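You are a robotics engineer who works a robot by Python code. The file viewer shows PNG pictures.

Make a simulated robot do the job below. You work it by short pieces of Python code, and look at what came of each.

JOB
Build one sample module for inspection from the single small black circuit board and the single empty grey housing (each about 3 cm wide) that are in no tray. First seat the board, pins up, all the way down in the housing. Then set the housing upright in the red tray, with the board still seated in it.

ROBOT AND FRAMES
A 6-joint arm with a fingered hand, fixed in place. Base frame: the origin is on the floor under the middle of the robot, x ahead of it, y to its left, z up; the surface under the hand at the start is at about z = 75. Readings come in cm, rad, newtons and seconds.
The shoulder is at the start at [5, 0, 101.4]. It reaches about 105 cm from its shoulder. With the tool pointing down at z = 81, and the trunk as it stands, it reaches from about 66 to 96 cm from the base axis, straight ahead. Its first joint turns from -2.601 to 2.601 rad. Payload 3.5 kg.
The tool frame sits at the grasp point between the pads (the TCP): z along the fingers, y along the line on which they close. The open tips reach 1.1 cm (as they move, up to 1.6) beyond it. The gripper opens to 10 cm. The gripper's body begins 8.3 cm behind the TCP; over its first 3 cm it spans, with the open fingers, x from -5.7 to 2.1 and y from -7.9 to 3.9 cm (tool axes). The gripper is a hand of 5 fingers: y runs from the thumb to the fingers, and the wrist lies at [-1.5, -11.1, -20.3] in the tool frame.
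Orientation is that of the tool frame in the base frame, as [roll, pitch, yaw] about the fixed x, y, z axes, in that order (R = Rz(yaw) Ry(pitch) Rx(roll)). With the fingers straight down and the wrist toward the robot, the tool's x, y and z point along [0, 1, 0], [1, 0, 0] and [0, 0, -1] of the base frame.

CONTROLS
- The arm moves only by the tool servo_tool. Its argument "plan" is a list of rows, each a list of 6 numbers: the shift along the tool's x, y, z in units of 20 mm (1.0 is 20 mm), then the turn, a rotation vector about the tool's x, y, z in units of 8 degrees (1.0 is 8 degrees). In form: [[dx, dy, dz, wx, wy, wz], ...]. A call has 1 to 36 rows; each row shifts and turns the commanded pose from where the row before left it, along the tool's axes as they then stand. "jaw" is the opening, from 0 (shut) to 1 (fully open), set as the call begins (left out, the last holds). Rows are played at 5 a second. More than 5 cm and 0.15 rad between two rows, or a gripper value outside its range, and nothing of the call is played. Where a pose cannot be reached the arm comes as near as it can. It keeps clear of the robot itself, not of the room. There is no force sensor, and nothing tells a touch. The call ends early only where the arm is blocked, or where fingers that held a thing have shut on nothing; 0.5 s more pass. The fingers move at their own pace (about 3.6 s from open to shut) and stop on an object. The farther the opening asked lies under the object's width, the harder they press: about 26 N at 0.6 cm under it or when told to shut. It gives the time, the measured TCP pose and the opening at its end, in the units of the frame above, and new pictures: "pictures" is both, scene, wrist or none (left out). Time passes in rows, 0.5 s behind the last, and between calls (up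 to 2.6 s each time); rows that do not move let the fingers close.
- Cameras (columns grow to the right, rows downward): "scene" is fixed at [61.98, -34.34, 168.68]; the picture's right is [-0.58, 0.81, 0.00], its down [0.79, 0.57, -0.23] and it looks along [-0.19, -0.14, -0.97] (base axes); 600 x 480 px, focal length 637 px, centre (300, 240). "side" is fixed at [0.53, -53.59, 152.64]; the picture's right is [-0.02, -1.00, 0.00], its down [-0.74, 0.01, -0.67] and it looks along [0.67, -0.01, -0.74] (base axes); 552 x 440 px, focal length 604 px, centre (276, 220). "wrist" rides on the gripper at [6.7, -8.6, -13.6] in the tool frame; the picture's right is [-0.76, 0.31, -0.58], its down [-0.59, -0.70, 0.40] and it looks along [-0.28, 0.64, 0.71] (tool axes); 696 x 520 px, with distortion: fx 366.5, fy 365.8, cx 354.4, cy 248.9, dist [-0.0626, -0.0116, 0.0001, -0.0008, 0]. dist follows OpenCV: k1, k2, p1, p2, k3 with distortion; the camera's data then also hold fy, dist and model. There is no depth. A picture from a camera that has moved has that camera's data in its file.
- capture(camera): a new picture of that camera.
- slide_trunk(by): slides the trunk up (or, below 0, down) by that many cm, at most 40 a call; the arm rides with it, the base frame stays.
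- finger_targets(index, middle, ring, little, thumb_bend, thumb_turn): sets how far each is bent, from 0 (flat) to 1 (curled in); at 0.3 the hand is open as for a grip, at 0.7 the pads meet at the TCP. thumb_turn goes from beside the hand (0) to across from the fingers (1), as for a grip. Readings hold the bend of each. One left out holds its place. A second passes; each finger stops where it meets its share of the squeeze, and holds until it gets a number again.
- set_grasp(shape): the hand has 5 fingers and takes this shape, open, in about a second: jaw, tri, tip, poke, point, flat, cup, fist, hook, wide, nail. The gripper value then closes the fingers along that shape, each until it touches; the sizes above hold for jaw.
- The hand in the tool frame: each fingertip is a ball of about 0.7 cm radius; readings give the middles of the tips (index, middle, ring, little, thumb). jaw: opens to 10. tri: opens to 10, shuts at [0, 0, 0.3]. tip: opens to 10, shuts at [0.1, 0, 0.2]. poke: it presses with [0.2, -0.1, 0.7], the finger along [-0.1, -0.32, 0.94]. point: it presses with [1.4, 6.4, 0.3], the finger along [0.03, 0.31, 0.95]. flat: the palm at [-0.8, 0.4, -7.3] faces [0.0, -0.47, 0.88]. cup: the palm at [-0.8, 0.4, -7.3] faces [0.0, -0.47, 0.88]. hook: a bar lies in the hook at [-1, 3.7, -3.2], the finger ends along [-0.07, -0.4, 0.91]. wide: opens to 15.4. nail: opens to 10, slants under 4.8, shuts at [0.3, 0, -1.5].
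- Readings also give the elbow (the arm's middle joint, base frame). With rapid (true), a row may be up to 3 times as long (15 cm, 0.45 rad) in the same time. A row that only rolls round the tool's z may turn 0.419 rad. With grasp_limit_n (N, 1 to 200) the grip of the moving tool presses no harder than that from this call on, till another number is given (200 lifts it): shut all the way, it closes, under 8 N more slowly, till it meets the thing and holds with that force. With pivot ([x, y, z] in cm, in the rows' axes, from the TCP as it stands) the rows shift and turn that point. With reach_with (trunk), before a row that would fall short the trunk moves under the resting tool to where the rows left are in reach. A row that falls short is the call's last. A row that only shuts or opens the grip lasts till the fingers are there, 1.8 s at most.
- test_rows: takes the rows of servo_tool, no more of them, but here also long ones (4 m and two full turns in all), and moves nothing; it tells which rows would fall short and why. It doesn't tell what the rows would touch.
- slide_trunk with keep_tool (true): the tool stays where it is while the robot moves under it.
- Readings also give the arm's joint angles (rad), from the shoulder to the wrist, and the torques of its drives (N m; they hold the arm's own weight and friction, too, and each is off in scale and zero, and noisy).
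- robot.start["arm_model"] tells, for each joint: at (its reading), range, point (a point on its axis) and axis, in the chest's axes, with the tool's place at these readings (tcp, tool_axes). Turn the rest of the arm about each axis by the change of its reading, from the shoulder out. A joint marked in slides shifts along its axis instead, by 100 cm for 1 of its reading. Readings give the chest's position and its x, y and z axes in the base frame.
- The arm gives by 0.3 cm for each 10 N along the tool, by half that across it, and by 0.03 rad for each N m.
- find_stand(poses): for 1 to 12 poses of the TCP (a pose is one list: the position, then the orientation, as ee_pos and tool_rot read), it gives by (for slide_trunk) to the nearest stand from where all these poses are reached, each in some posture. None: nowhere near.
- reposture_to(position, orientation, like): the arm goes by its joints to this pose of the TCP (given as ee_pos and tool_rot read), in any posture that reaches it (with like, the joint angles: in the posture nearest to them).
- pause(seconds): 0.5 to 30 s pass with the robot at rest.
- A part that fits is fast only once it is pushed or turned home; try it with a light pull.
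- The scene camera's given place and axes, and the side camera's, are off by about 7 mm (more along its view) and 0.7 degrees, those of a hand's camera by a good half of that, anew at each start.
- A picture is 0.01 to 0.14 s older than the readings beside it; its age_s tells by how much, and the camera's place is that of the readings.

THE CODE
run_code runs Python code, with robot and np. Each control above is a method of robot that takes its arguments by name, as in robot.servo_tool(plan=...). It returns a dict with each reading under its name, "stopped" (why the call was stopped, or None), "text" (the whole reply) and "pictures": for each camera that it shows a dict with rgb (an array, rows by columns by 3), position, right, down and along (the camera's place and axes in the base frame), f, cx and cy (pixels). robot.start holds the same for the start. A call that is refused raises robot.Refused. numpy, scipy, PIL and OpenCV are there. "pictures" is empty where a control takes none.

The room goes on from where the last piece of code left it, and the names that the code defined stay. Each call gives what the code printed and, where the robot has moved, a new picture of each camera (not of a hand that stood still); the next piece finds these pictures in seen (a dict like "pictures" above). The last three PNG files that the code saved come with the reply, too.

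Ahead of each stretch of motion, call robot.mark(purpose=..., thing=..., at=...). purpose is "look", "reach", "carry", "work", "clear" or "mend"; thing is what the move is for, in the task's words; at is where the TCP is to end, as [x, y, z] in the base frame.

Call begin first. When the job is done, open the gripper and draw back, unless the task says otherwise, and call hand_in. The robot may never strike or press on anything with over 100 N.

Request:
begin()

```text
The code runs in /workdir/runs/start0.
t: 0.0
ee_pos: [45.98, -41.53, 107.36]
tool_rot: [3.141, 0.0, 1.571]
finger_gap: 10.0
shape: jaw
bend: [0.3, 0.3, 0.3, 0.3, 0.3, 0.98]
fingertips: [[0.59, 5.46, -0.02], [-1.07, 5.72, 0.48], [-2.85, 5.72, -0.02], [-4.31, 5.23, -2.05], [0.05, -5.88, 0.28]]
joint angles: [0.963, 2.037, 0.0, 0.105, 0.518, -1.623, -0.826]
joint torques: [0.06, 13.1, -1.7, 12.42, 0.51, 0.6, 0.15]
elbow: [29.89, -35.76, 123.25]
trunk travel left (down, up): [-50.9, 20.1]
chest position: [0.01, 0.02, 101.32]
chest axes: [[1.0, 0.0002, -0.0002], [-0.0002, 1.0, 0.0004], [0.0002, -0.0004, 1.0]]
at 0 s; pictures: scene, wrist, side
```

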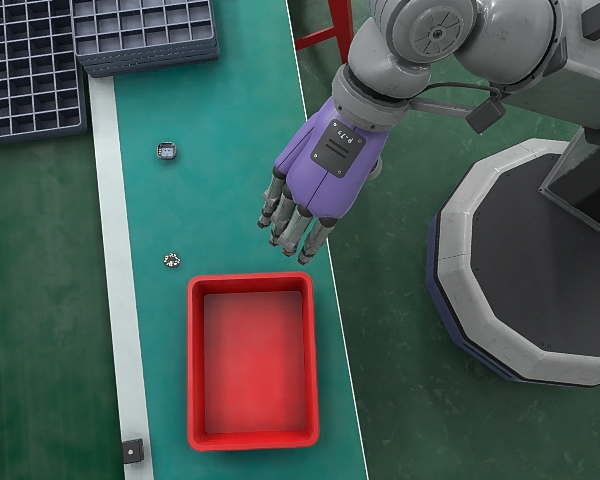

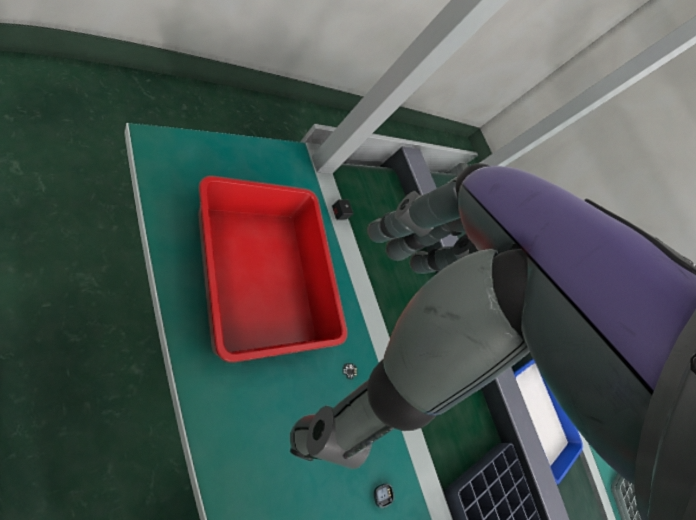

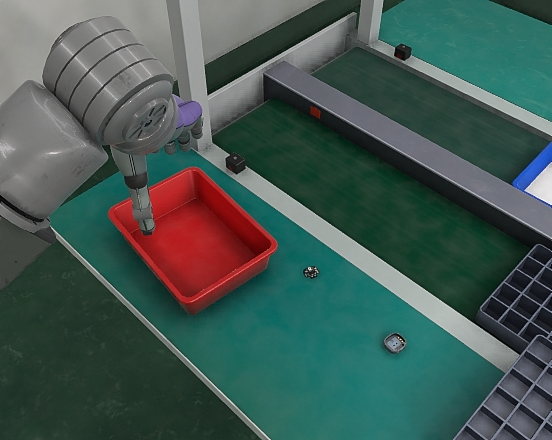

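```python
import numpy as np, cv2
from PIL import Image
S=robot.start
print(S.keys())
print(S['arm_model'])
P=S['pictures']
for k,v in P.items():
    print(k,{a:b for a,b in v.items() if a!='rgb'})
def crop(p,c,r,s=12):
    im=Image.fromarray(p['rgb'])
    return im.crop((c[0]-r,c[1]-r,c[0]+r,c[1]+r)).resize((2*r*s,2*r*s),Image.BICUBIC)
def mont(ims,name):
    W=sum(i.width for i in ims);H=max(i.height for i in ims)
    o=Image.new('RGB',(W,H));x=0
    for i in ims:o.paste(i,(x,0));x+=i.width
    o.save(name)
mont([crop(P['scene'],(172,260),16,14),crop(P['side'],(311,272),16,14),crop(P['wrist'],(350,371),16,14)],'a.png')
mont([crop(P['scene'],(166,151),16,14),crop(P['side'],(395,343),16,14),crop(P['wrist'],(384,495),16,14)],'b.png')
```

```text
dict_keys(['stopped', 'text', 't', 'ee_pos', 'tool_rot', 'finger_gap', 'shape', 'bend', 'fingertips', 'joint angles', 'joint torques', 'elbow', 'trunk travel left (down, up)', 'chest position', 'chest axes', 'pictures', 'arm_model'])
{'at': [0.9636, 2.03715, 0.0, 0.10542, 0.51766, -1.62316, -0.82519], 'range': [[-2.56563, 2.56563], [0.66323, 2.40855], [0.0, 0.0], [0.0, 0.33161], [-2.86234, 2.86234], [-2.00713, 2.00713], [-3.00197, 3.00197]], 'point': [[4.98, 0.03, -12.97], [4.98, 0.04, 0.03], [23.33, -26.36, 16.23], [29.72, -35.56, 21.87], [29.72, -35.56, 21.87], [34.82, -42.9, 26.37], [38.73, -42.9, 21.18]], 'axis': [[0.0002, -0.0004, -1.0], [-0.8212, -0.5706, 0.0001], [0.0, 0.0, 0.0], [0.5096, -0.7334, 0.4499], [0.5096, -0.7334, 0.4499], [-0.5866, -0.6787, -0.4419], [0.6019, -0.0004, -0.7986]], 'slides': [False, False, False, True, False, False, False], 'tcp': [45.94, -41.41, 6.08], 'tool_axes': [[-0.0002, 1.0, -0.0006], [1.0, 0.0002, 0.0001], [0.0001, -0.0006, -1.0]]}
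scene {'position': array([ 61.98, -34.34, 168.68]), 'right': array([-0.5849,  0.8111,  0.    ]), 'down': array([ 0.7889,  0.5689, -0.2321]), 'along': array([-0.1883, -0.1358, -0.9727]), 'f': 637.0, 'cx': 300.0, 'cy': 240.0, 'age_s': 0.09}
wrist {'position': array([ 37.36, -34.71, 121.11]), 'right': array([ 0.3055, -0.7566,  0.5781]), 'down': array([-0.7031, -0.5887, -0.399 ]), 'along': array([ 0.6421, -0.2845, -0.7118]), 'f': 366.5, 'cx': 354.4, 'cy': 248.9, 'fy': 365.8, 'dist': array([-0.0626, -0.0116,  0.0001, -0.0008,  0.    ]), 'model': 'radial', 'age_s': 0.092}
side {'position': array([  0.53, -53.59, 152.64]), 'right': array([-0.0178, -0.9998,  0.    ]), 'down': array([-0.7406,  0.0132, -0.6718]), 'along': array([ 0.6717, -0.0119, -0.7407]), 'f': 604.4, 'cx': 276.0, 'cy': 220.0, 'age_s': 0.105}
at 0 s; pictures: a.png, b.png
```

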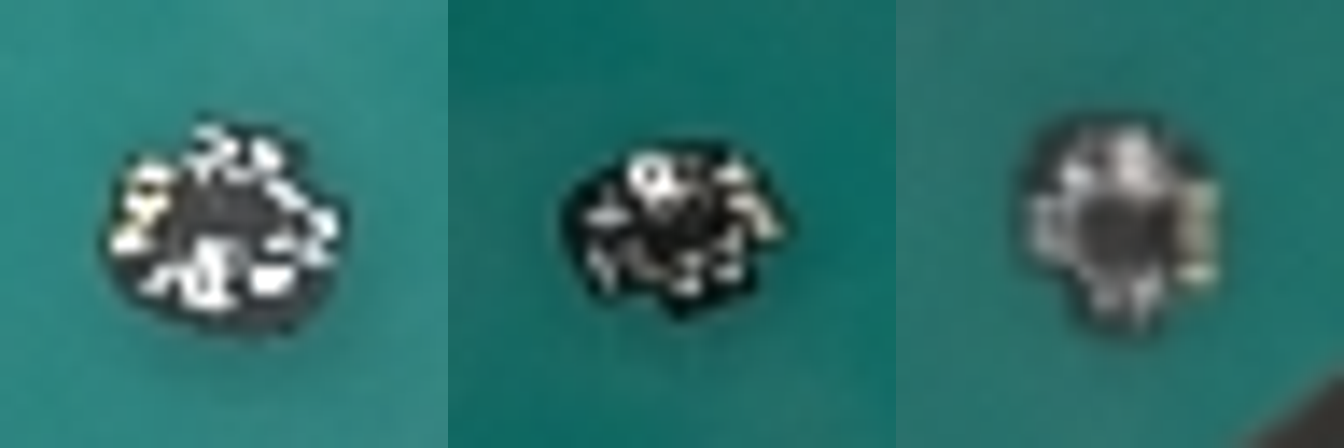

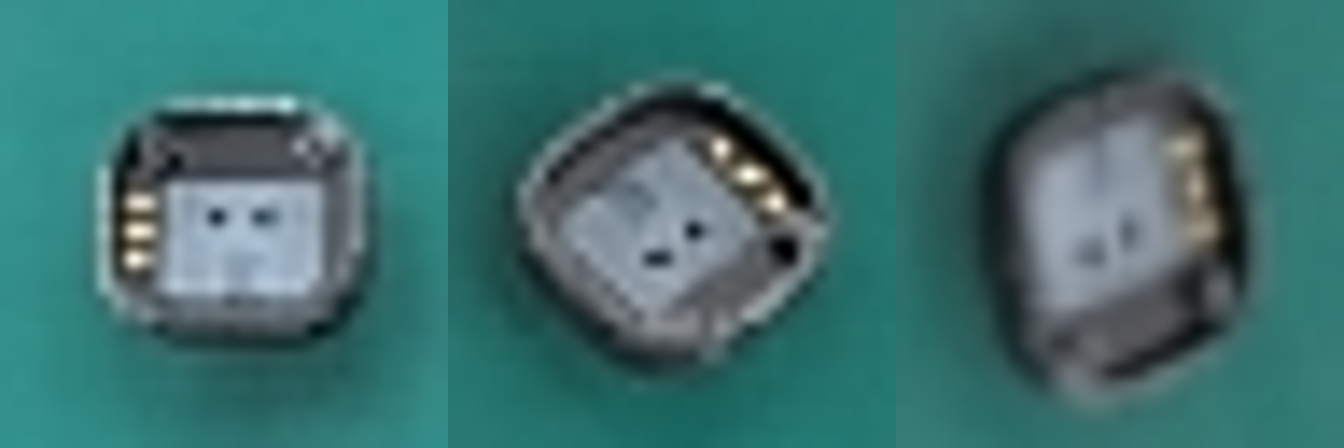

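```python
from scipy.spatial.transform import Rotation as Rot
def ray(p,uv):
    u,v=uv
    if 'dist' in p:
        K=np.array([[p['f'],0,p['cx']],[0,p['fy'],p['cy']],[0,0,1.]])
        x,y=cv2.undistortPoints(np.array([[[u,v]]],float),K,np.array(p['dist'])).ravel()
    else:
        x=(u-p['cx'])/p['f'];y=(v-p['cy'])/p['f']
    d=x*np.array(p['right'])+y*np.array(p['down'])+np.array(p['along'])
    return np.array(p['position']),d/np.linalg.norm(d)
def onz(p,uv,z):
    o,d=ray(p,uv);return o+d*(z-o[2])/d[2]
def tri(obs):
    A=np.zeros((3,3));b=np.zeros(3);rs=[ray(p,uv) for p,uv in obs]
    for o,d in rs:
        M=np.eye(3)-np.outer(d,d);A+=M;b+=M@o
    X=np.linalg.solve(A,b)
    return X,[np.linalg.norm(np.cross(X-o,d)) for o,d in rs]
def proj(p,X):
    X=np.atleast_2d(X)-np.array(p['position'])
    c=np.stack([X@p['right'],X@p['down'],X@p['along']],1)
    x=c[:,0]/c[:,2];y=c[:,1]/c[:,2]
    if 'dist' in p:
        k1,k2,p1,p2,k3=p['dist'];r2=x*x+y*y;s=1+k1*r2+k2*r2*r2+k3*r2**3
        x,y=x*s+2*p1*x*y+p2*(r2+2*x*x),y*s+p1*(r2+2*y*y)+2*p2*x*y
    return np.stack([p['cx']+p['f']*x,p['cy']+p.get('fy',p['f'])*y],1)
np.set_printoptions(precision=3,suppress=True)
print('board',tri([(P['scene'],(171.6,259.8)),(P['side'],(310.8,271.8)),(P['wrist'],(349.8,370.5))]))
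print('hous',tri([(P['scene'],(166.1,150)),(P['side'],(394.6,342)),(P['wrist'],(384,495))]))
for k,uv in [('scene',(171.6,259.8)),('side',(310.8,271.8)),('wrist',(349.8,370.5))]: print(k,onz(P[k],uv,75.3))
for k,uv in [('scene',(166.1,150)),('side',(394.6,342)),('wrist',(384,495))]: print(k,onz(P[k],uv,75.8))
for k in P: Image.fromarray(P[k]['rgb']).resize((P[k]['rgb'].shape[1]*2,P[k]['rgb'].shape[0]*2),Image.BICUBIC).save(k+'.png')
```

```text
board (array([ 58.048, -60.011,  76.919]), [np.float64(0.7602223665119885), np.float64(0.0850171011507543), np.float64(0.8011497532998069)])
hous (array([ 45.336, -71.366,  76.781]), [np.float64(0.9282992937105972), np.float64(0.08384014130281382), np.float64(0.9013407904313996)])
scene [ 57.608 -61.176  75.3  ]
side [ 59.358 -60.211  75.3  ]
wrist [ 59.006 -60.074  75.3  ]
scene [ 44.508 -72.551  75.8  ]
side [ 46.014 -71.603  75.8  ]
wrist [ 45.947 -71.2    75.8  ]
at 0 s; pictures: scene.png, wrist.png, side.png
```

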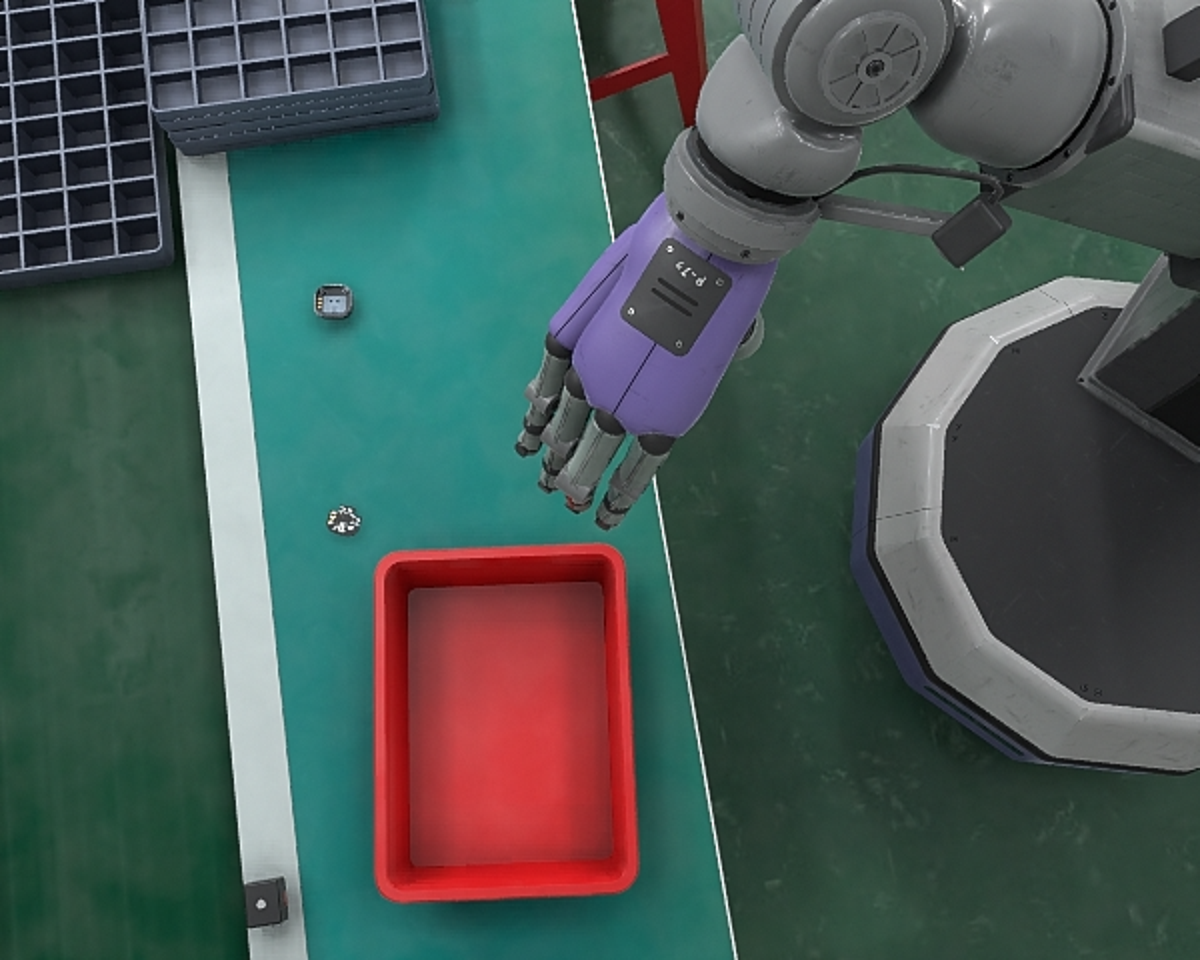

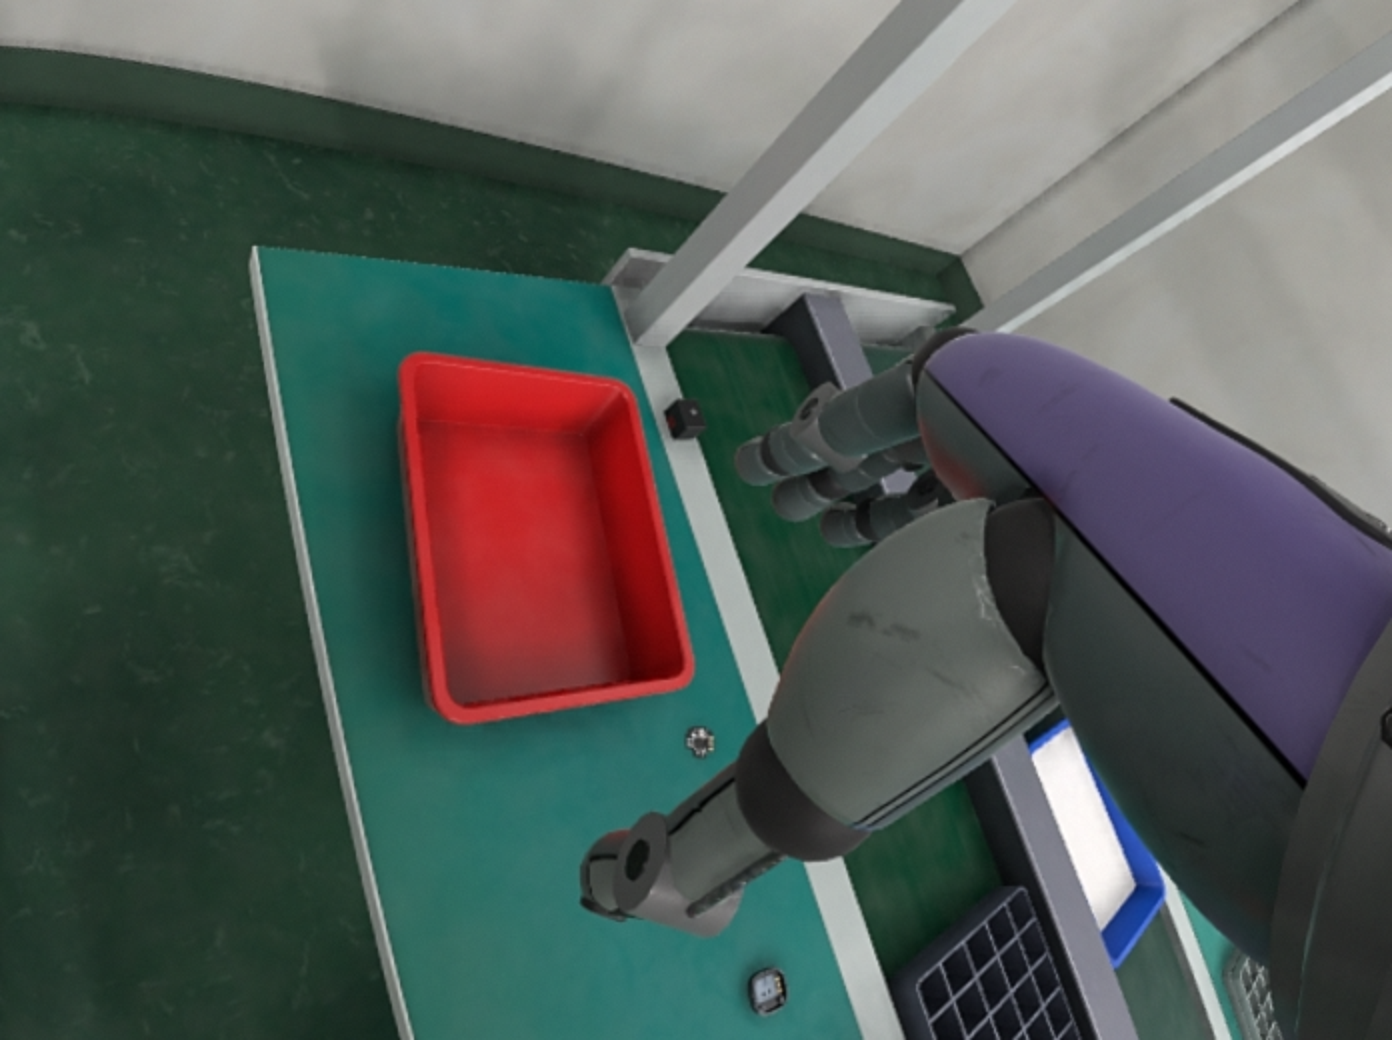

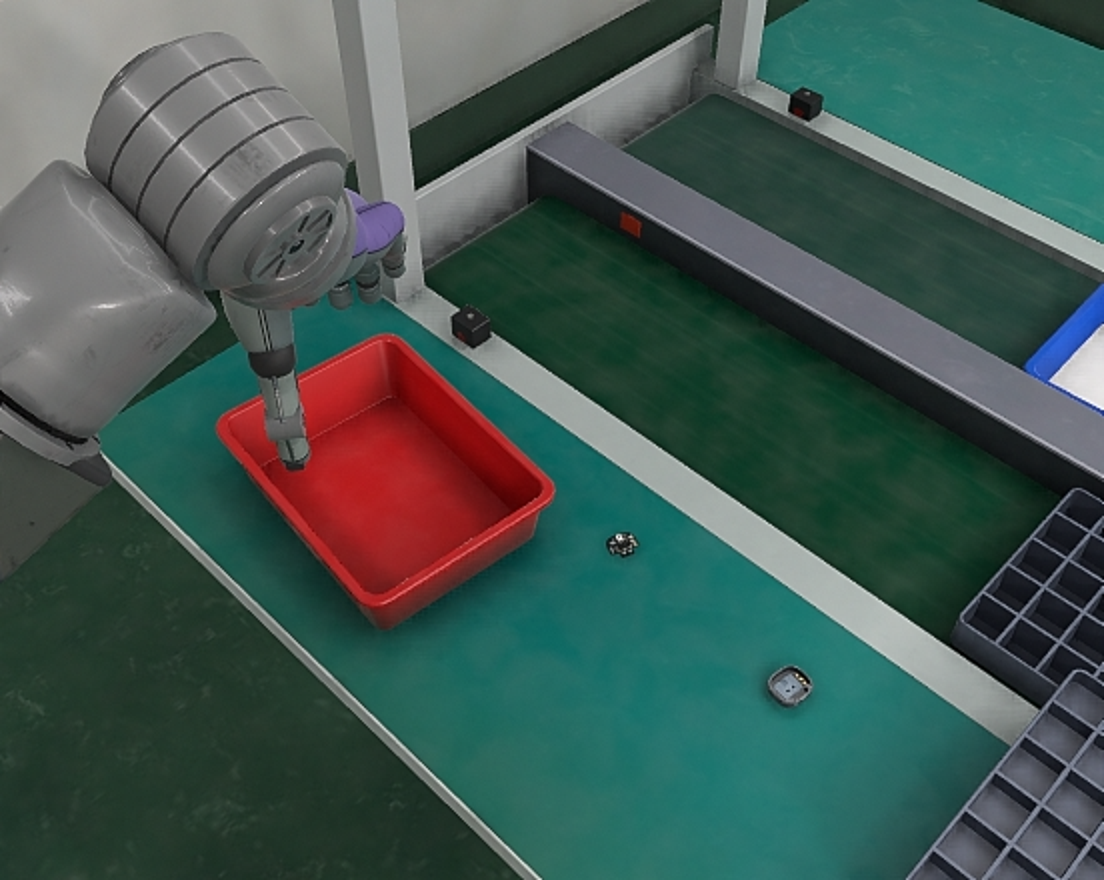

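```python
def Rof(r): return Rot.from_euler('xyz',r).as_matrix()
def Ryaw(deg):
    a=np.radians(deg);y=np.array([np.cos(a),np.sin(a),0]);z=np.array([0,0,-1.]);return np.stack([np.cross(y,z),y,z],1)
R0=Rof(S['tool_rot']);p0=np.array(S['ee_pos'])
w=P['wrist']
camT=R0.T@(w['position']-p0);camR=R0.T@np.stack([w['right'],w['down'],w['along']],1)
print(camT,camR)
def wcam(p,R,T=None,CR=None):
    T=camT if T is None else T;CR=camR if CR is None else CR
    A=R@CR
    return dict(position=p+R@T,right=A[:,0],down=A[:,1],along=A[:,2],f=w['f'],fy=w['fy'],cx=w['cx'],cy=w['cy'],dist=w['dist'])
B=np.array([59,-60.1,75.3]);H=np.array([46,-71.3,75.8])
for yaw in(-50,-60):
  for p in([48,-68,84],[47,-67,84],[46.5,-66.5,82],[49,-65,84],[50,-64,86]):
    c=wcam(np.array(p),Ryaw(yaw));print(yaw,p,proj(c,[B,H]).ravel(),[(X-c['position'])@c['along'] for X in (B,H)])
# tray
for a,b,c in [((377,552),(556,490),(692,680)),((624,545),(375,612),(445,722)),((638,890),(214,422),(402,352)),((377,900),(390,332),(630,380))]:
    print(tri([(P['scene'],np.array(a)/2),(P['side'],np.array(b)/2),(P['wrist'],np.array(c)/2)]))
```

```text
[  6.822  -8.61  -13.755] [[-0.757 -0.589 -0.285]
 [ 0.306 -0.703  0.642]
 [-0.578  0.399  0.712]]
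-50 [48, -68, 84] [ 91.644 218.408 328.818 365.243] [np.float64(20.26836672441104), np.float64(24.9392897925662)]
-50 [47, -67, 84] [107.015 201.743 334.406 346.554] [np.float64(21.137218968426176), np.float64(25.808142036581334)]
-50 [46.5, -66.5, 82] [117.845 176.006 353.084 331.07 ] [np.float64(20.147284323448122), np.float64(24.81820739160328)]
-50 [49, -65, 84] [150.546 227.263 365.18  363.054] [np.float64(22.09738099809811), np.float64(26.768304066253265)]
-50 [50, -64, 86] [165.284 251.968 363.78  374.815] [np.float64(24.001822779919696), np.float64(28.672745848074854)]
-60 [48, -68, 84] [ 60.795 247.449 328.871 355.37 ] [np.float64(18.761849566860963), np.float64(25.25701244888779)]
-60 [47, -67, 84] [ 73.51  226.438 331.562 335.935] [np.float64(19.534136799630364), np.float64(26.029299681657193)]
-60 [46.5, -66.5, 82] [ 80.615 198.915 348.527 319.447] [np.float64(18.495919649029446), np.float64(24.99108253105627)]
-60 [49, -65, 84] [125.004 246.122 363.263 346.474] [np.float64(20.781461028269323), np.float64(27.27662391029615)]
-60 [50, -64, 86] [144.411 267.413 362.502 356.24 ] [np.float64(22.829483909574424), np.float64(29.324646791601253)]
(array([ 58.68 , -54.916,  82.741]), [np.float64(0.8633734389767547), np.float64(0.11847824921355003), np.float64(0.8643687573195438)])
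(array([ 48.361, -42.069,  82.707]), [np.float64(0.3695884299423964), np.float64(0.23164774251629627), np.float64(0.5555656405058452)])
(array([ 65.845, -28.215,  83.149]), [np.float64(0.2947959457442028), np.float64(0.07744978035044586), np.float64(0.2679773705859786)])
(array([ 76.271, -41.151,  82.934]), [np.float64(0.5643658537778673), np.float64(0.07658536436860945), np.float64(0.625478846072681)])
at 0 s; pictures: none, as the robot has not moved
```

```python
from scipy.spatial.transform import Slerp
cmd=dict(p=p0.copy(),R=R0.copy());last=S;LOG=[]
def rows_for(poses,p=None,R=None):
    p=cmd['p'] if p is None else p;R=cmd['R'] if R is None else R
    out=[]
    for q,Q in poses:
        d=R.T@(q-p)/2.0;wv=np.degrees(Rot.from_matrix(R.T@Q).as_rotvec())/8
        out.append([float(v) for v in (*d,*wv)]);p,R=q,Q
    return out
def line(q,Q,n,p=None,R=None,ease=True):
    p=cmd['p'] if p is None else np.array(p,float);R=cmd['R'] if R is None else R
    q=np.array(q,float);sl=Slerp([0,1],Rot.from_matrix([R,Q]));o=[]
    for i in range(1,n+1):
        s=i/n
        if ease:s=0.5-0.5*np.cos(np.pi*s)
        o.append((p+(q-p)*s,sl(min(s,1)).as_matrix()))
    return o
def show(r):
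    print('stopped',r['stopped'],'t',r['t'],'pos',r['ee_pos'],'rot',r['tool_rot'],'gap',r['finger_gap'])
    print(' cmd',cmd['p'],Rot.from_matrix(cmd['R']).as_euler('xyz'))
    print(' tips',r['fingertips'],'bend',r['bend']);print(' q',r['joint angles'],'tau',r['joint torques'],'chest',r['chest position'])
def play(poses,**kw):
    global last
    r=robot.servo_tool(plan=rows_for(poses),**kw)
    cmd['p'],cmd['R']=poses[-1][0].copy(),poses[-1][1].copy();last=r;LOG.append(r);show(r);return r
tgt=[45.5,-69.5,81]
path=line(tgt,Ryaw(-52),16)
t=robot.test_rows(plan=rows_for(path));print(t['text'])
print(proj(wcam(np.array(tgt),Ryaw(-52)),[B,H]))
```

```text
every row is in reach
fingertips at the last pose, as now bent (base frame): [[49.3, -73.4, 81.0], [48.1, -74.6, 80.6], [46.8, -75.7, 81.0], [45.3, -76.3, 83.1], [41.9, -64.9, 80.7]]
[[ 43.328 157.649]
 [320.068 326.145]]
at 0 s; pictures: scene, wrist, side
```

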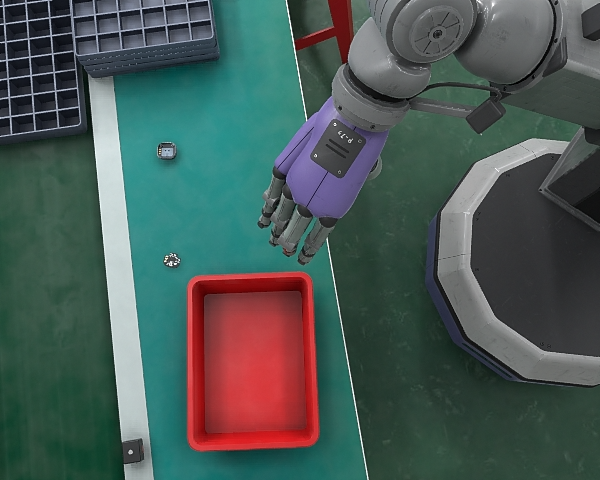

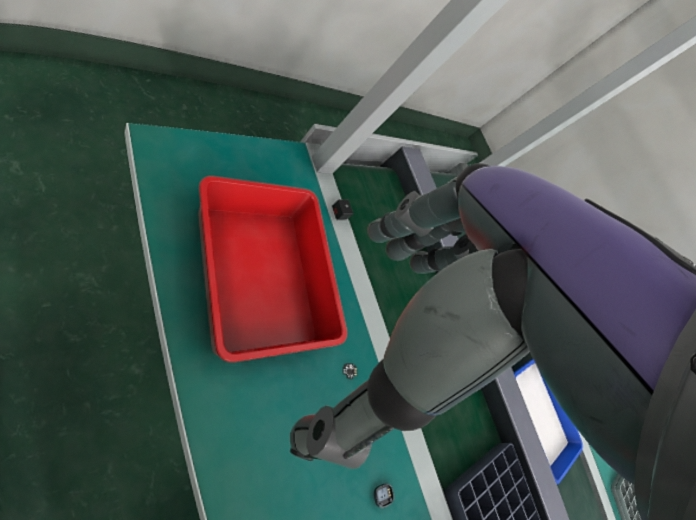

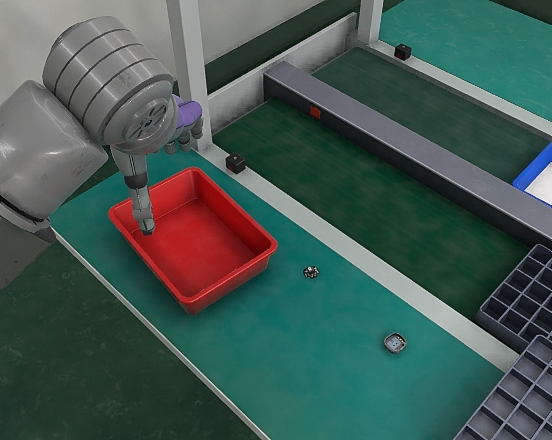

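```python
robot.mark(purpose='look',thing='grey housing and black circuit board',at=tgt)
r=play(path)
def snap(cam,n=4):
    ps=[robot.capture(camera=cam) for i in range(n)]
    p=dict(ps[-1]['pictures'][cam]);p['rgb']=np.mean([q['pictures'][cam]['rgb'] for q in ps],0).round().astype(np.uint8)
    p['read']={k:v for k,v in ps[-1].items() if k!='pictures'}
    return p
W1=snap('wrist');print(W1['read'])
ub,uh=proj(W1,[B,H]).round().astype(int)
mont([crop(W1,ub,45,8),crop(W1,uh,45,8)],'a.png')
```

```text
stopped None t 4.4 pos [45.52, -69.39, 81.03] rot [3.14, -0.003, 0.663] gap 10.0
 cmd [ 45.5 -69.5  81. ] [3.142 0.    0.663]
 tips [[0.59, 5.46, -0.02], [-1.07, 5.72, 0.48], [-2.85, 5.72, -0.02], [-4.31, 5.23, -2.05], [0.05, -5.88, 0.28]] bend [0.3, 0.3, 0.3, 0.3, 0.3, 0.98]
 q [1.086, 1.571, 0.0, 0.215, 0.134, -0.934, -0.223] tau [0.01, 18.13, -1.65, -0.02, 0.02, 0.8, 0.17] chest [0.01, -0.02, 101.32]
{'stopped': None, 'text': 'taken', 'taken': ''}
at 4 s; pictures: scene, wrist, side, a.png
```

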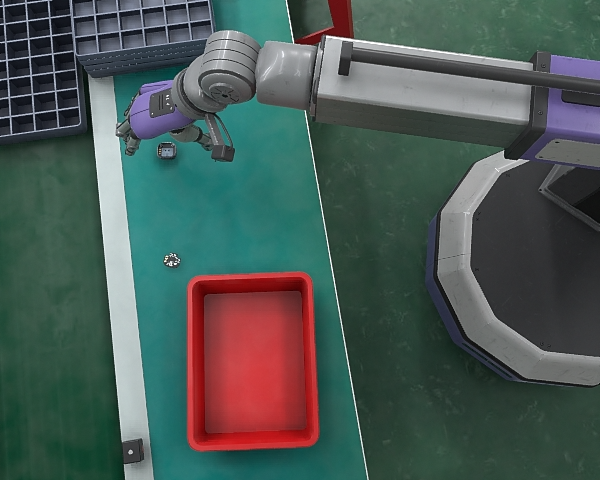

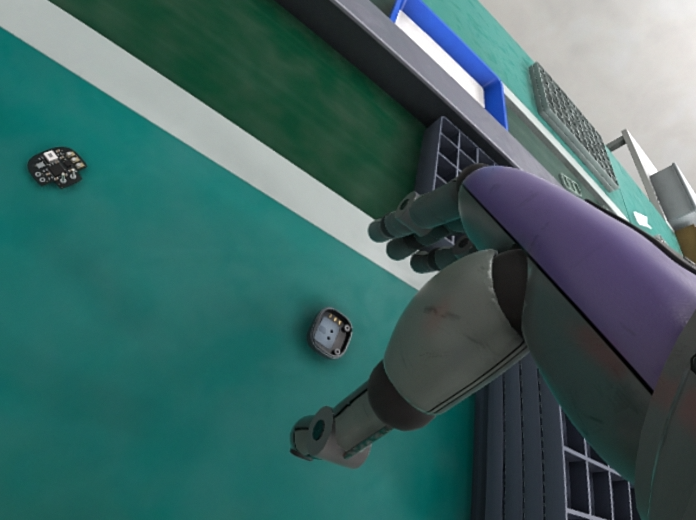

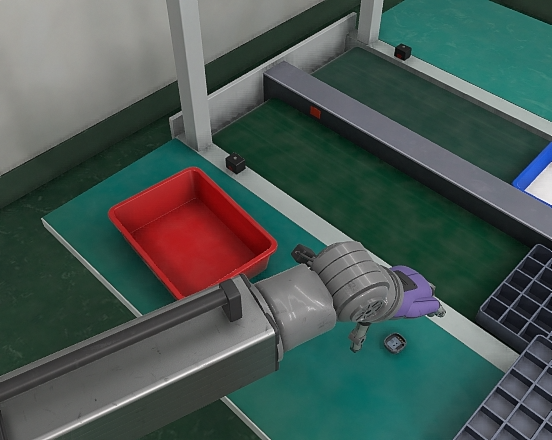

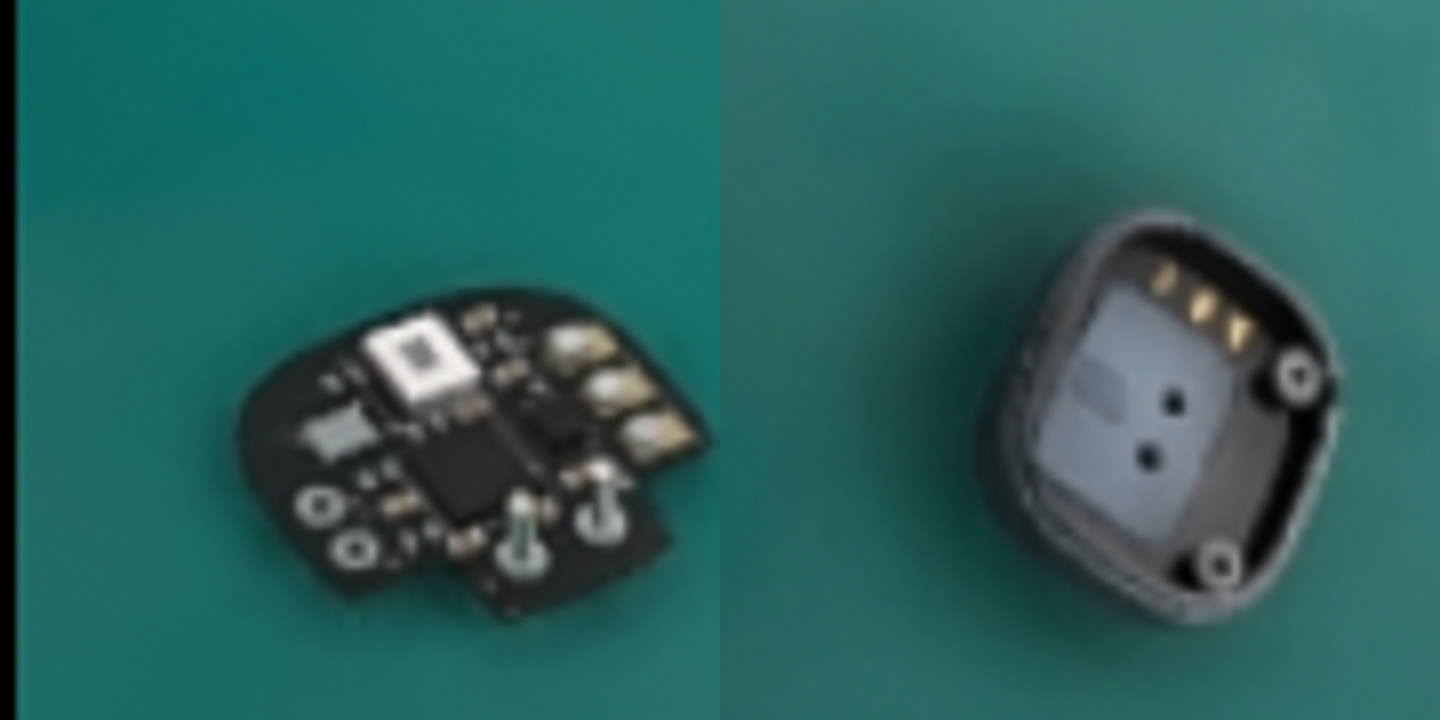

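```python
SC=snap('scene',4);SD=snap('side',4);r1=r
def rect(p,c,z,half=2.4,s=150,yaw=0):
    # image up = direction yaw ; image right = yaw-90
    n=int(2*half*s);g=(np.arange(n)-n/2+.5)/s;U,V=np.meshgrid(g,g)
    a=np.radians(yaw);up=np.array([np.cos(a),np.sin(a)]);rt=np.array([np.sin(a),-np.cos(a)])
    XY=np.array(c[:2])+U[...,None]*rt-V[...,None]*up
    X=np.concatenate([XY,np.full((n,n,1),z)],2).reshape(-1,3)
    uv=proj(p,X).reshape(n,n,2).astype(np.float32)
    return Image.fromarray(cv2.remap(p['rgb'],uv[...,0],uv[...,1],cv2.INTER_CUBIC))
def c2p(c,r,s,xy): return np.array(c)-r+(np.array(xy)+.5)/s-.5
print(ub,uh)
print(tri([(W1,c2p(ub,45,8,(470,465))),(P['wrist'],c2p((350,371),16,14,(1112-896,228)))]))
print(tri([(W1,c2p(uh,45,8,(1174-720,403))),(P['wrist'],c2p((384,495),16,14,(1129-896,233)))]))
print(tri([(W1,c2p(uh,45,8,(1149-720,459))),(P['wrist'],c2p((384,495),16,14,(1091-896,253)))]))
b=onz(W1,c2p(ub,45,8,(470,450)),75.3);h=onz(W1,c2p(uh,45,8,(1175-720,415)),76);print(b,h)
mont([rect(W1,b,75.3,yaw=-68),rect(W1,h,76,yaw=-54)],'a.png')
mont([crop(W1,(57,168),35,12),crop(W1,(331,333),35,12)],'b.png')
```

```text
[ 43 156] [320 326]
(array([ 59.545, -60.818,  73.562]), [np.float64(0.1585346093064318), np.float64(0.15853460930644067)])
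(array([ 45.563, -70.525,  77.222]), [np.float64(0.36669886443023403), np.float64(0.36669886443023525)])
(array([ 45.287, -70.294,  77.018]), [np.float64(0.3619320770464663), np.float64(0.3619320770464544)])
[ 58.332 -60.596  75.3  ] [ 45.333 -71.769  76.   ]
at 4 s; pictures: a.png, b.png
```

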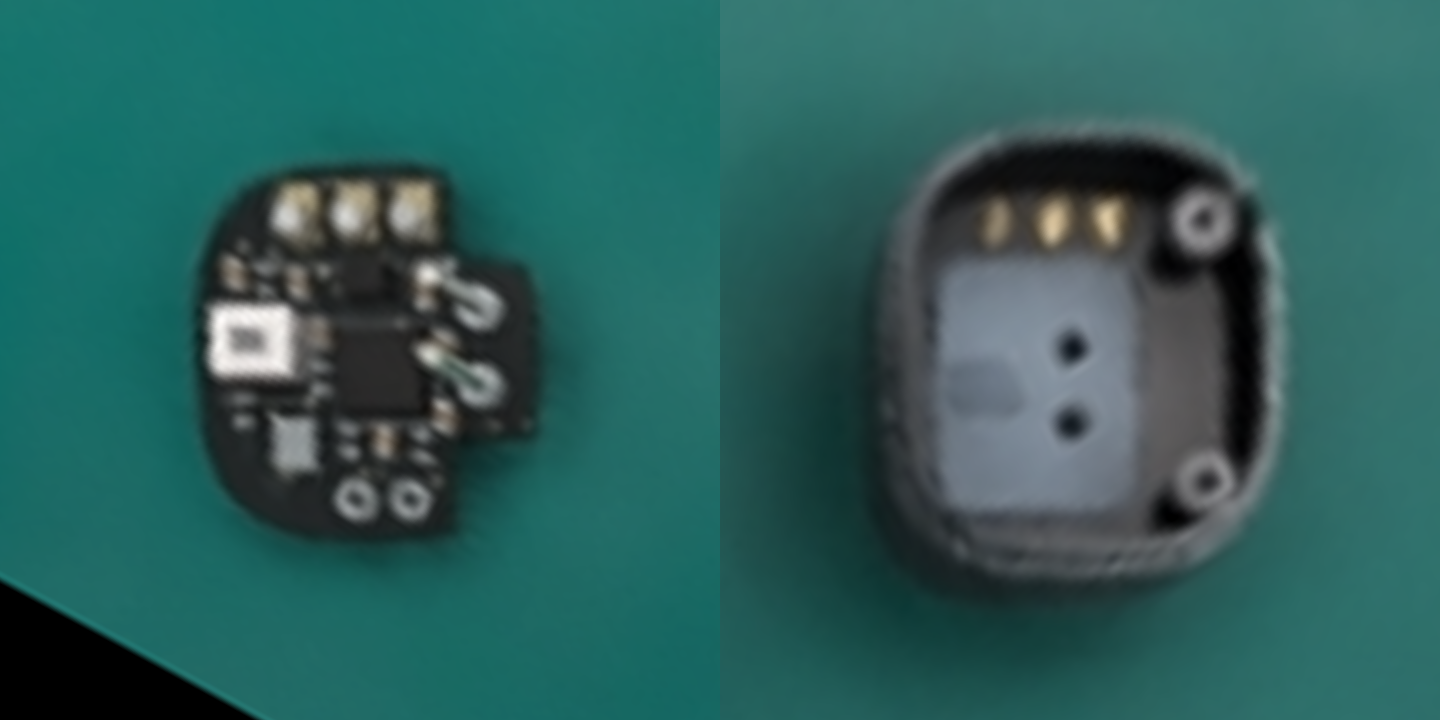

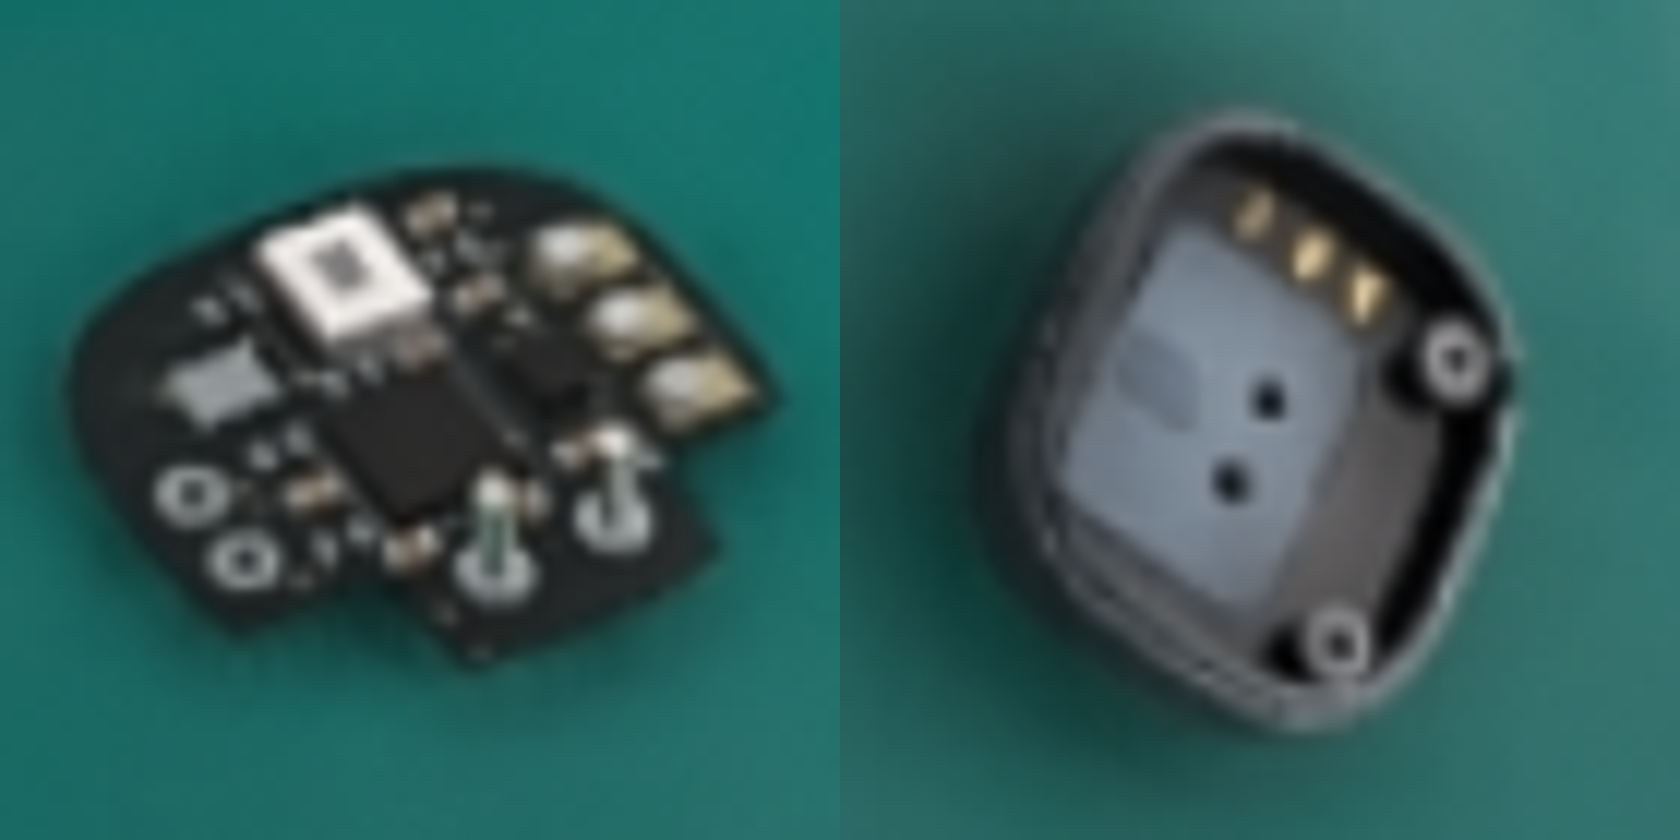

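```python
print(Rof(r1['tool_rot']).T@(W1['position']-r1['ee_pos']), Rof(r1['tool_rot']).T@np.stack([W1['right'],W1['down'],W1['along']],1))
from PIL import ImageDraw
def gcrop(p,c,r,s,step=10):
    im=crop(p,c,r,s);d=ImageDraw.Draw(im)
    for u in range((c[0]-r)//step*step+step,c[0]+r,step):
        x=(u-(c[0]-r)+.5)*s;d.line([x,0,x,8],fill='yellow');d.text((x+2,8),str(u),fill='yellow')
    for v in range((c[1]-r)//step*step+step,c[1]+r,step):
        y=(v-(c[1]-r)+.5)*s;d.line([0,y,8,y],fill='yellow');d.text((10,y-4),str(v),fill='yellow')
    return im
W0=P['wrist'];SC0=P['scene'];SD0=P['side']
mont([gcrop(W0,(343,209),20,12),gcrop(SC0,(133,451),20,12),gcrop(SD0,(236,162),20,12)],'a.png')
mont([gcrop(W0,(490,480),40,8),gcrop(W1,(455,150),40,8)],'b.png')
mont([gcrop(SC0,(65,110),40,8),gcrop(SD0,(505,310),40,8)],'c.png')
```

```text
[  6.644  -8.563 -13.664] [[-0.755 -0.591 -0.283]
 [ 0.307 -0.701  0.643]
 [-0.579  0.399  0.711]]
at 4 s; pictures: a.png, b.png, c.png
```

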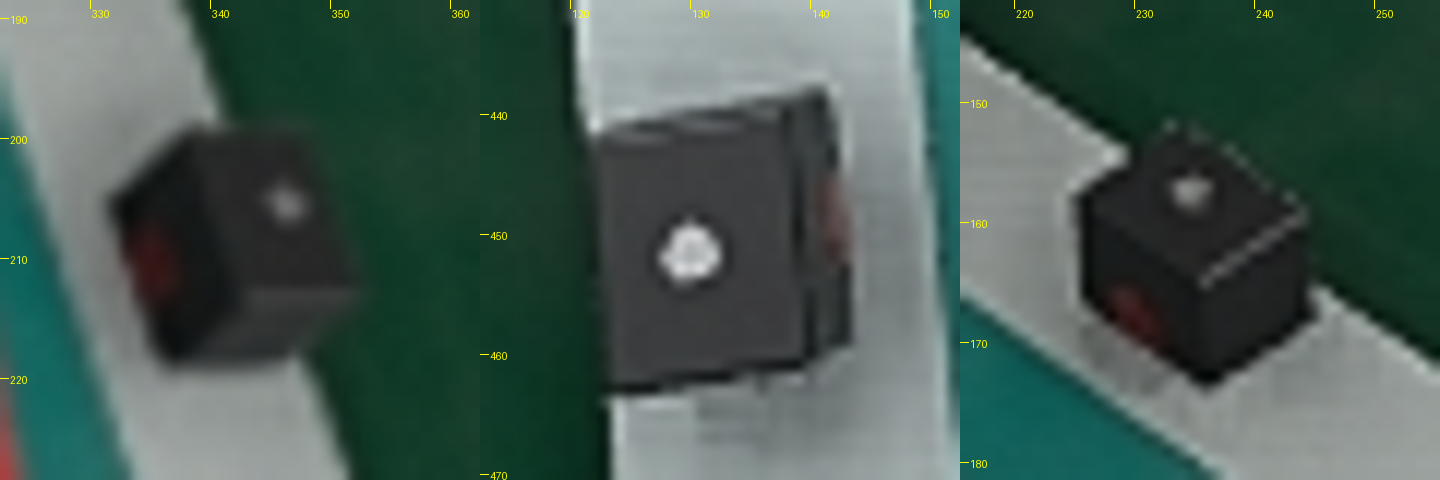

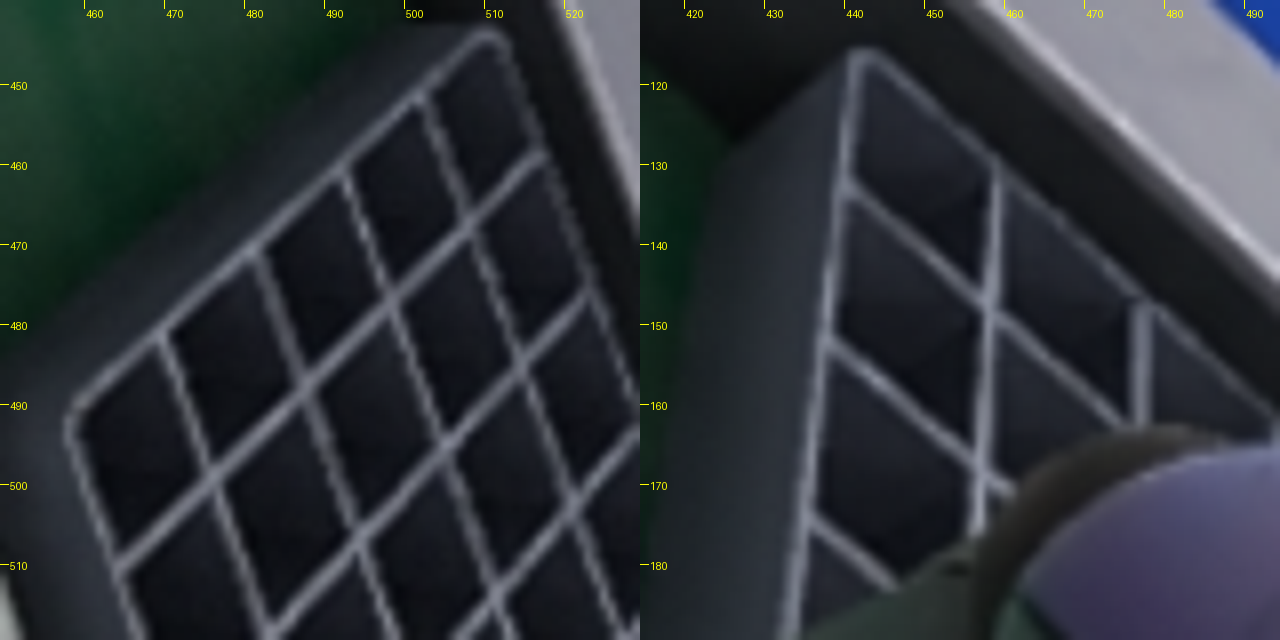

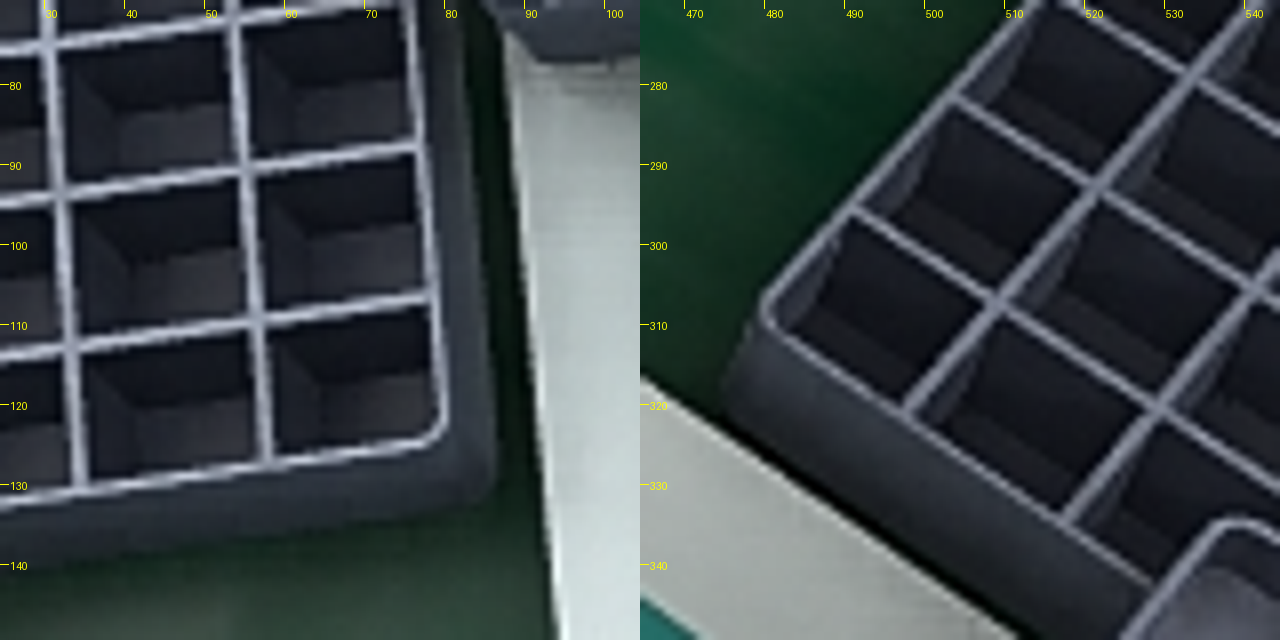

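```python
from scipy.optimize import least_squares
views={'W0':W0,'W1':W1,'SC':SC0,'SD':SD0}
obs=[]
def add(view,c,r,s,off=0,sig=0.4,**pts):
    for k,xy in pts.items(): obs.append((view,k,c2p(c,r,s,(xy[0]-off,xy[1])),sig))
add('W0',(343,209),20,12,box=(286,204));add('SC',(133,451),20,12,480,box=(691,252));add('SD',(236,162),20,12,960,box=(1191,191))
add('W0',(490,480),40,8,g11=(213,478),g21=(305,388),g31=(391,303),g41=(470,226),g12=(268,638),g22=(360,541),g40=(420,95),g30=(342,170),g20=(255,249))
add('W1',(455,150),40,8,640,g31=(982,475),g41=(991,311),g40=(846,187),g30=(828,341),g20=(806,515))
add('SC',(65,110),40,8,g11=(258,321),g21=(73,347),g12=(246,168),g22=(61,195),g20=(80,489))
add('SD',(505,310),40,8,640,g11=(998,300),g21=(1097,189),g31=(1191,78),g12=(1160,408),g22=(1257,290),g20=(953,96))
add('W1',(331,333),35,12,840,hA=(1268,399),hB=(1231,483),postA=(1457,359),postB=(1337,643),c2=(1311,255))
add('W0',(384,495),16,14,896,hA=(1129,233),hB=(1091,253))
add('SC',(166,151),16,14,hA=(217,216),hB=(264,217),c2=(138,231))
add('SD',(395,343),16,14,448,hA=(695,230),hB=(657,259),c2=(748,175))
add('W1',(57,168),35,12,led=(341,267),ring1=(192,495),ring2=(244,560),pinA=(613,520),pinB=(497,572))
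add('W0',(350,371),16,14,896,led=(1128,152));add('SC',(172,260),16,14,led=(210,275));add('SD',(311,272),16,14,448,led=(651,176))
def adj(p,d):
    q=dict(p);A=np.stack([p['right'],p['down'],p['along']],1)
    q['position']=p['position']+A@d[:3];A=A@Rot.from_rotvec(d[3:]).as_matrix()
    q['right'],q['down'],q['along']=A.T;return q
def BA(extra=None,verbose=True):
    vs=list(views);wv=[v for v in vs if v[0]=='W']
    names=[k for k in dict.fromkeys(o[1] for o in obs) if sum(o[1]==k for o in obs)>=2]
    X0=np.array([tri([(views[o[0]],o[2]) for o in obs if o[1]==k])[0] for k in names])
    n0=18+6*len(wv)
    def un(x):
        C={'SC':adj(views['SC'],x[6:12]),'SD':adj(views['SD'],x[12:18])}
        for i,v in enumerate(wv):C[v]=adj(views[v],x[:6]+x[18+6*i:24+6*i])
        return C,dict(zip(names,x[n0:].reshape(-1,3)))
    def f(x):
        C,X=un(x);res=[(proj(C[v],X[k])[0]-uv)/sg for v,k,uv,sg in obs if k in X]
        res+=[x[:3]/np.array([.25,.25,.35]),x[3:6]/.005]
        for o in(6,12):res+=[x[o:o+3]/np.array([.45,.45,.8]),x[o+3:o+6]/.009]
        for i in range(len(wv)):res+=[x[18+6*i:21+6*i]/.04,x[21+6*i:24+6*i]/.0012]
        if extra:res.append(np.array(extra(C,X)))
        return np.concatenate(res)
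    s=least_squares(f,np.r_[np.zeros(n0),X0.ravel()],x_scale='jac')
    C,X=un(s.x);sd=np.sqrt(np.diag(np.linalg.inv(s.jac.T@s.jac)))
    if verbose:
        print('cost',2*s.cost,len(s.fun)-len(s.x));print('mount',s.x[:3],s.x[3:6]*57.3,sd[:3],sd[3:6]*57.3);print('sc',s.x[6:9],s.x[9:12]*57.3,'sd',s.x[12:15],s.x[15:18]*57.3)
        for i,k in enumerate(names):print(k,X[k],sd[n0+3*i:n0+3*i+3],[round(float(np.linalg.norm(proj(C[v],X[k])[0]-uv)),1) for v,kk,uv,sg in obs if kk==k])
    return C,X,s.x
C,X,xs=BA()
```

```text
cost 17.616547883784026 44
mount [-0.165  0.108 -0.532] [-0.472  0.029 -0.013] [0.199 0.175 0.251] [0.171 0.181 0.186]
sc [ 0.096  0.249 -0.646] [-0.494  0.239  0.03 ] sd [0.161 0.34  0.393] [-0.361 -0.066 -0.045]
box [ 82.698 -47.56   77.619] [0.343 0.253 0.434] [0.1, 0.1, 0.0]
g11 [ 50.056 -89.072  76.839] [0.215 0.272 0.349] [0.1, 0.1, 0.1]
g21 [ 52.564 -91.665  76.779] [0.227 0.287 0.354] [0.1, 0.1, 0.1]
g31 [ 55.101 -94.223  76.786] [0.239 0.305 0.352] [0.1, 0.0, 0.1]
g41 [ 57.662 -96.788  76.809] [0.298 0.555 0.433] [0.4, 0.2]
g12 [ 47.731 -91.413  76.771] [0.214 0.28  0.35 ] [0.2, 0.2, 0.1]
g22 [ 50.272 -93.991  76.753] [0.225 0.294 0.354] [0.2, 0.1, 0.1]
g40 [ 59.676 -94.54   76.873] [0.315 0.545 0.434] [0.0, 0.0]
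g30 [ 57.209 -92.12   76.825] [0.291 0.533 0.437] [0.2, 0.1]
g20 [ 54.702 -89.533  76.842] [0.226 0.279 0.345] [0.3, 0.1, 0.2, 0.2]
hA [ 45.133 -71.783  75.434] [0.172 0.203 0.335] [0.1, 0.1, 0.2, 0.1]
hB [ 44.817 -71.358  75.435] [0.17  0.201 0.335] [0.1, 0.1, 0.2, 0.2]
c2 [ 45.747 -72.411  75.442] [0.174 0.208 0.337] [0.2, 0.3, 0.1]
led [ 58.806 -59.937  75.499] [0.211 0.191 0.332] [0.1, 0.4, 0.3, 0.0]
at 4 s; pictures: none, as the robot has not moved
```

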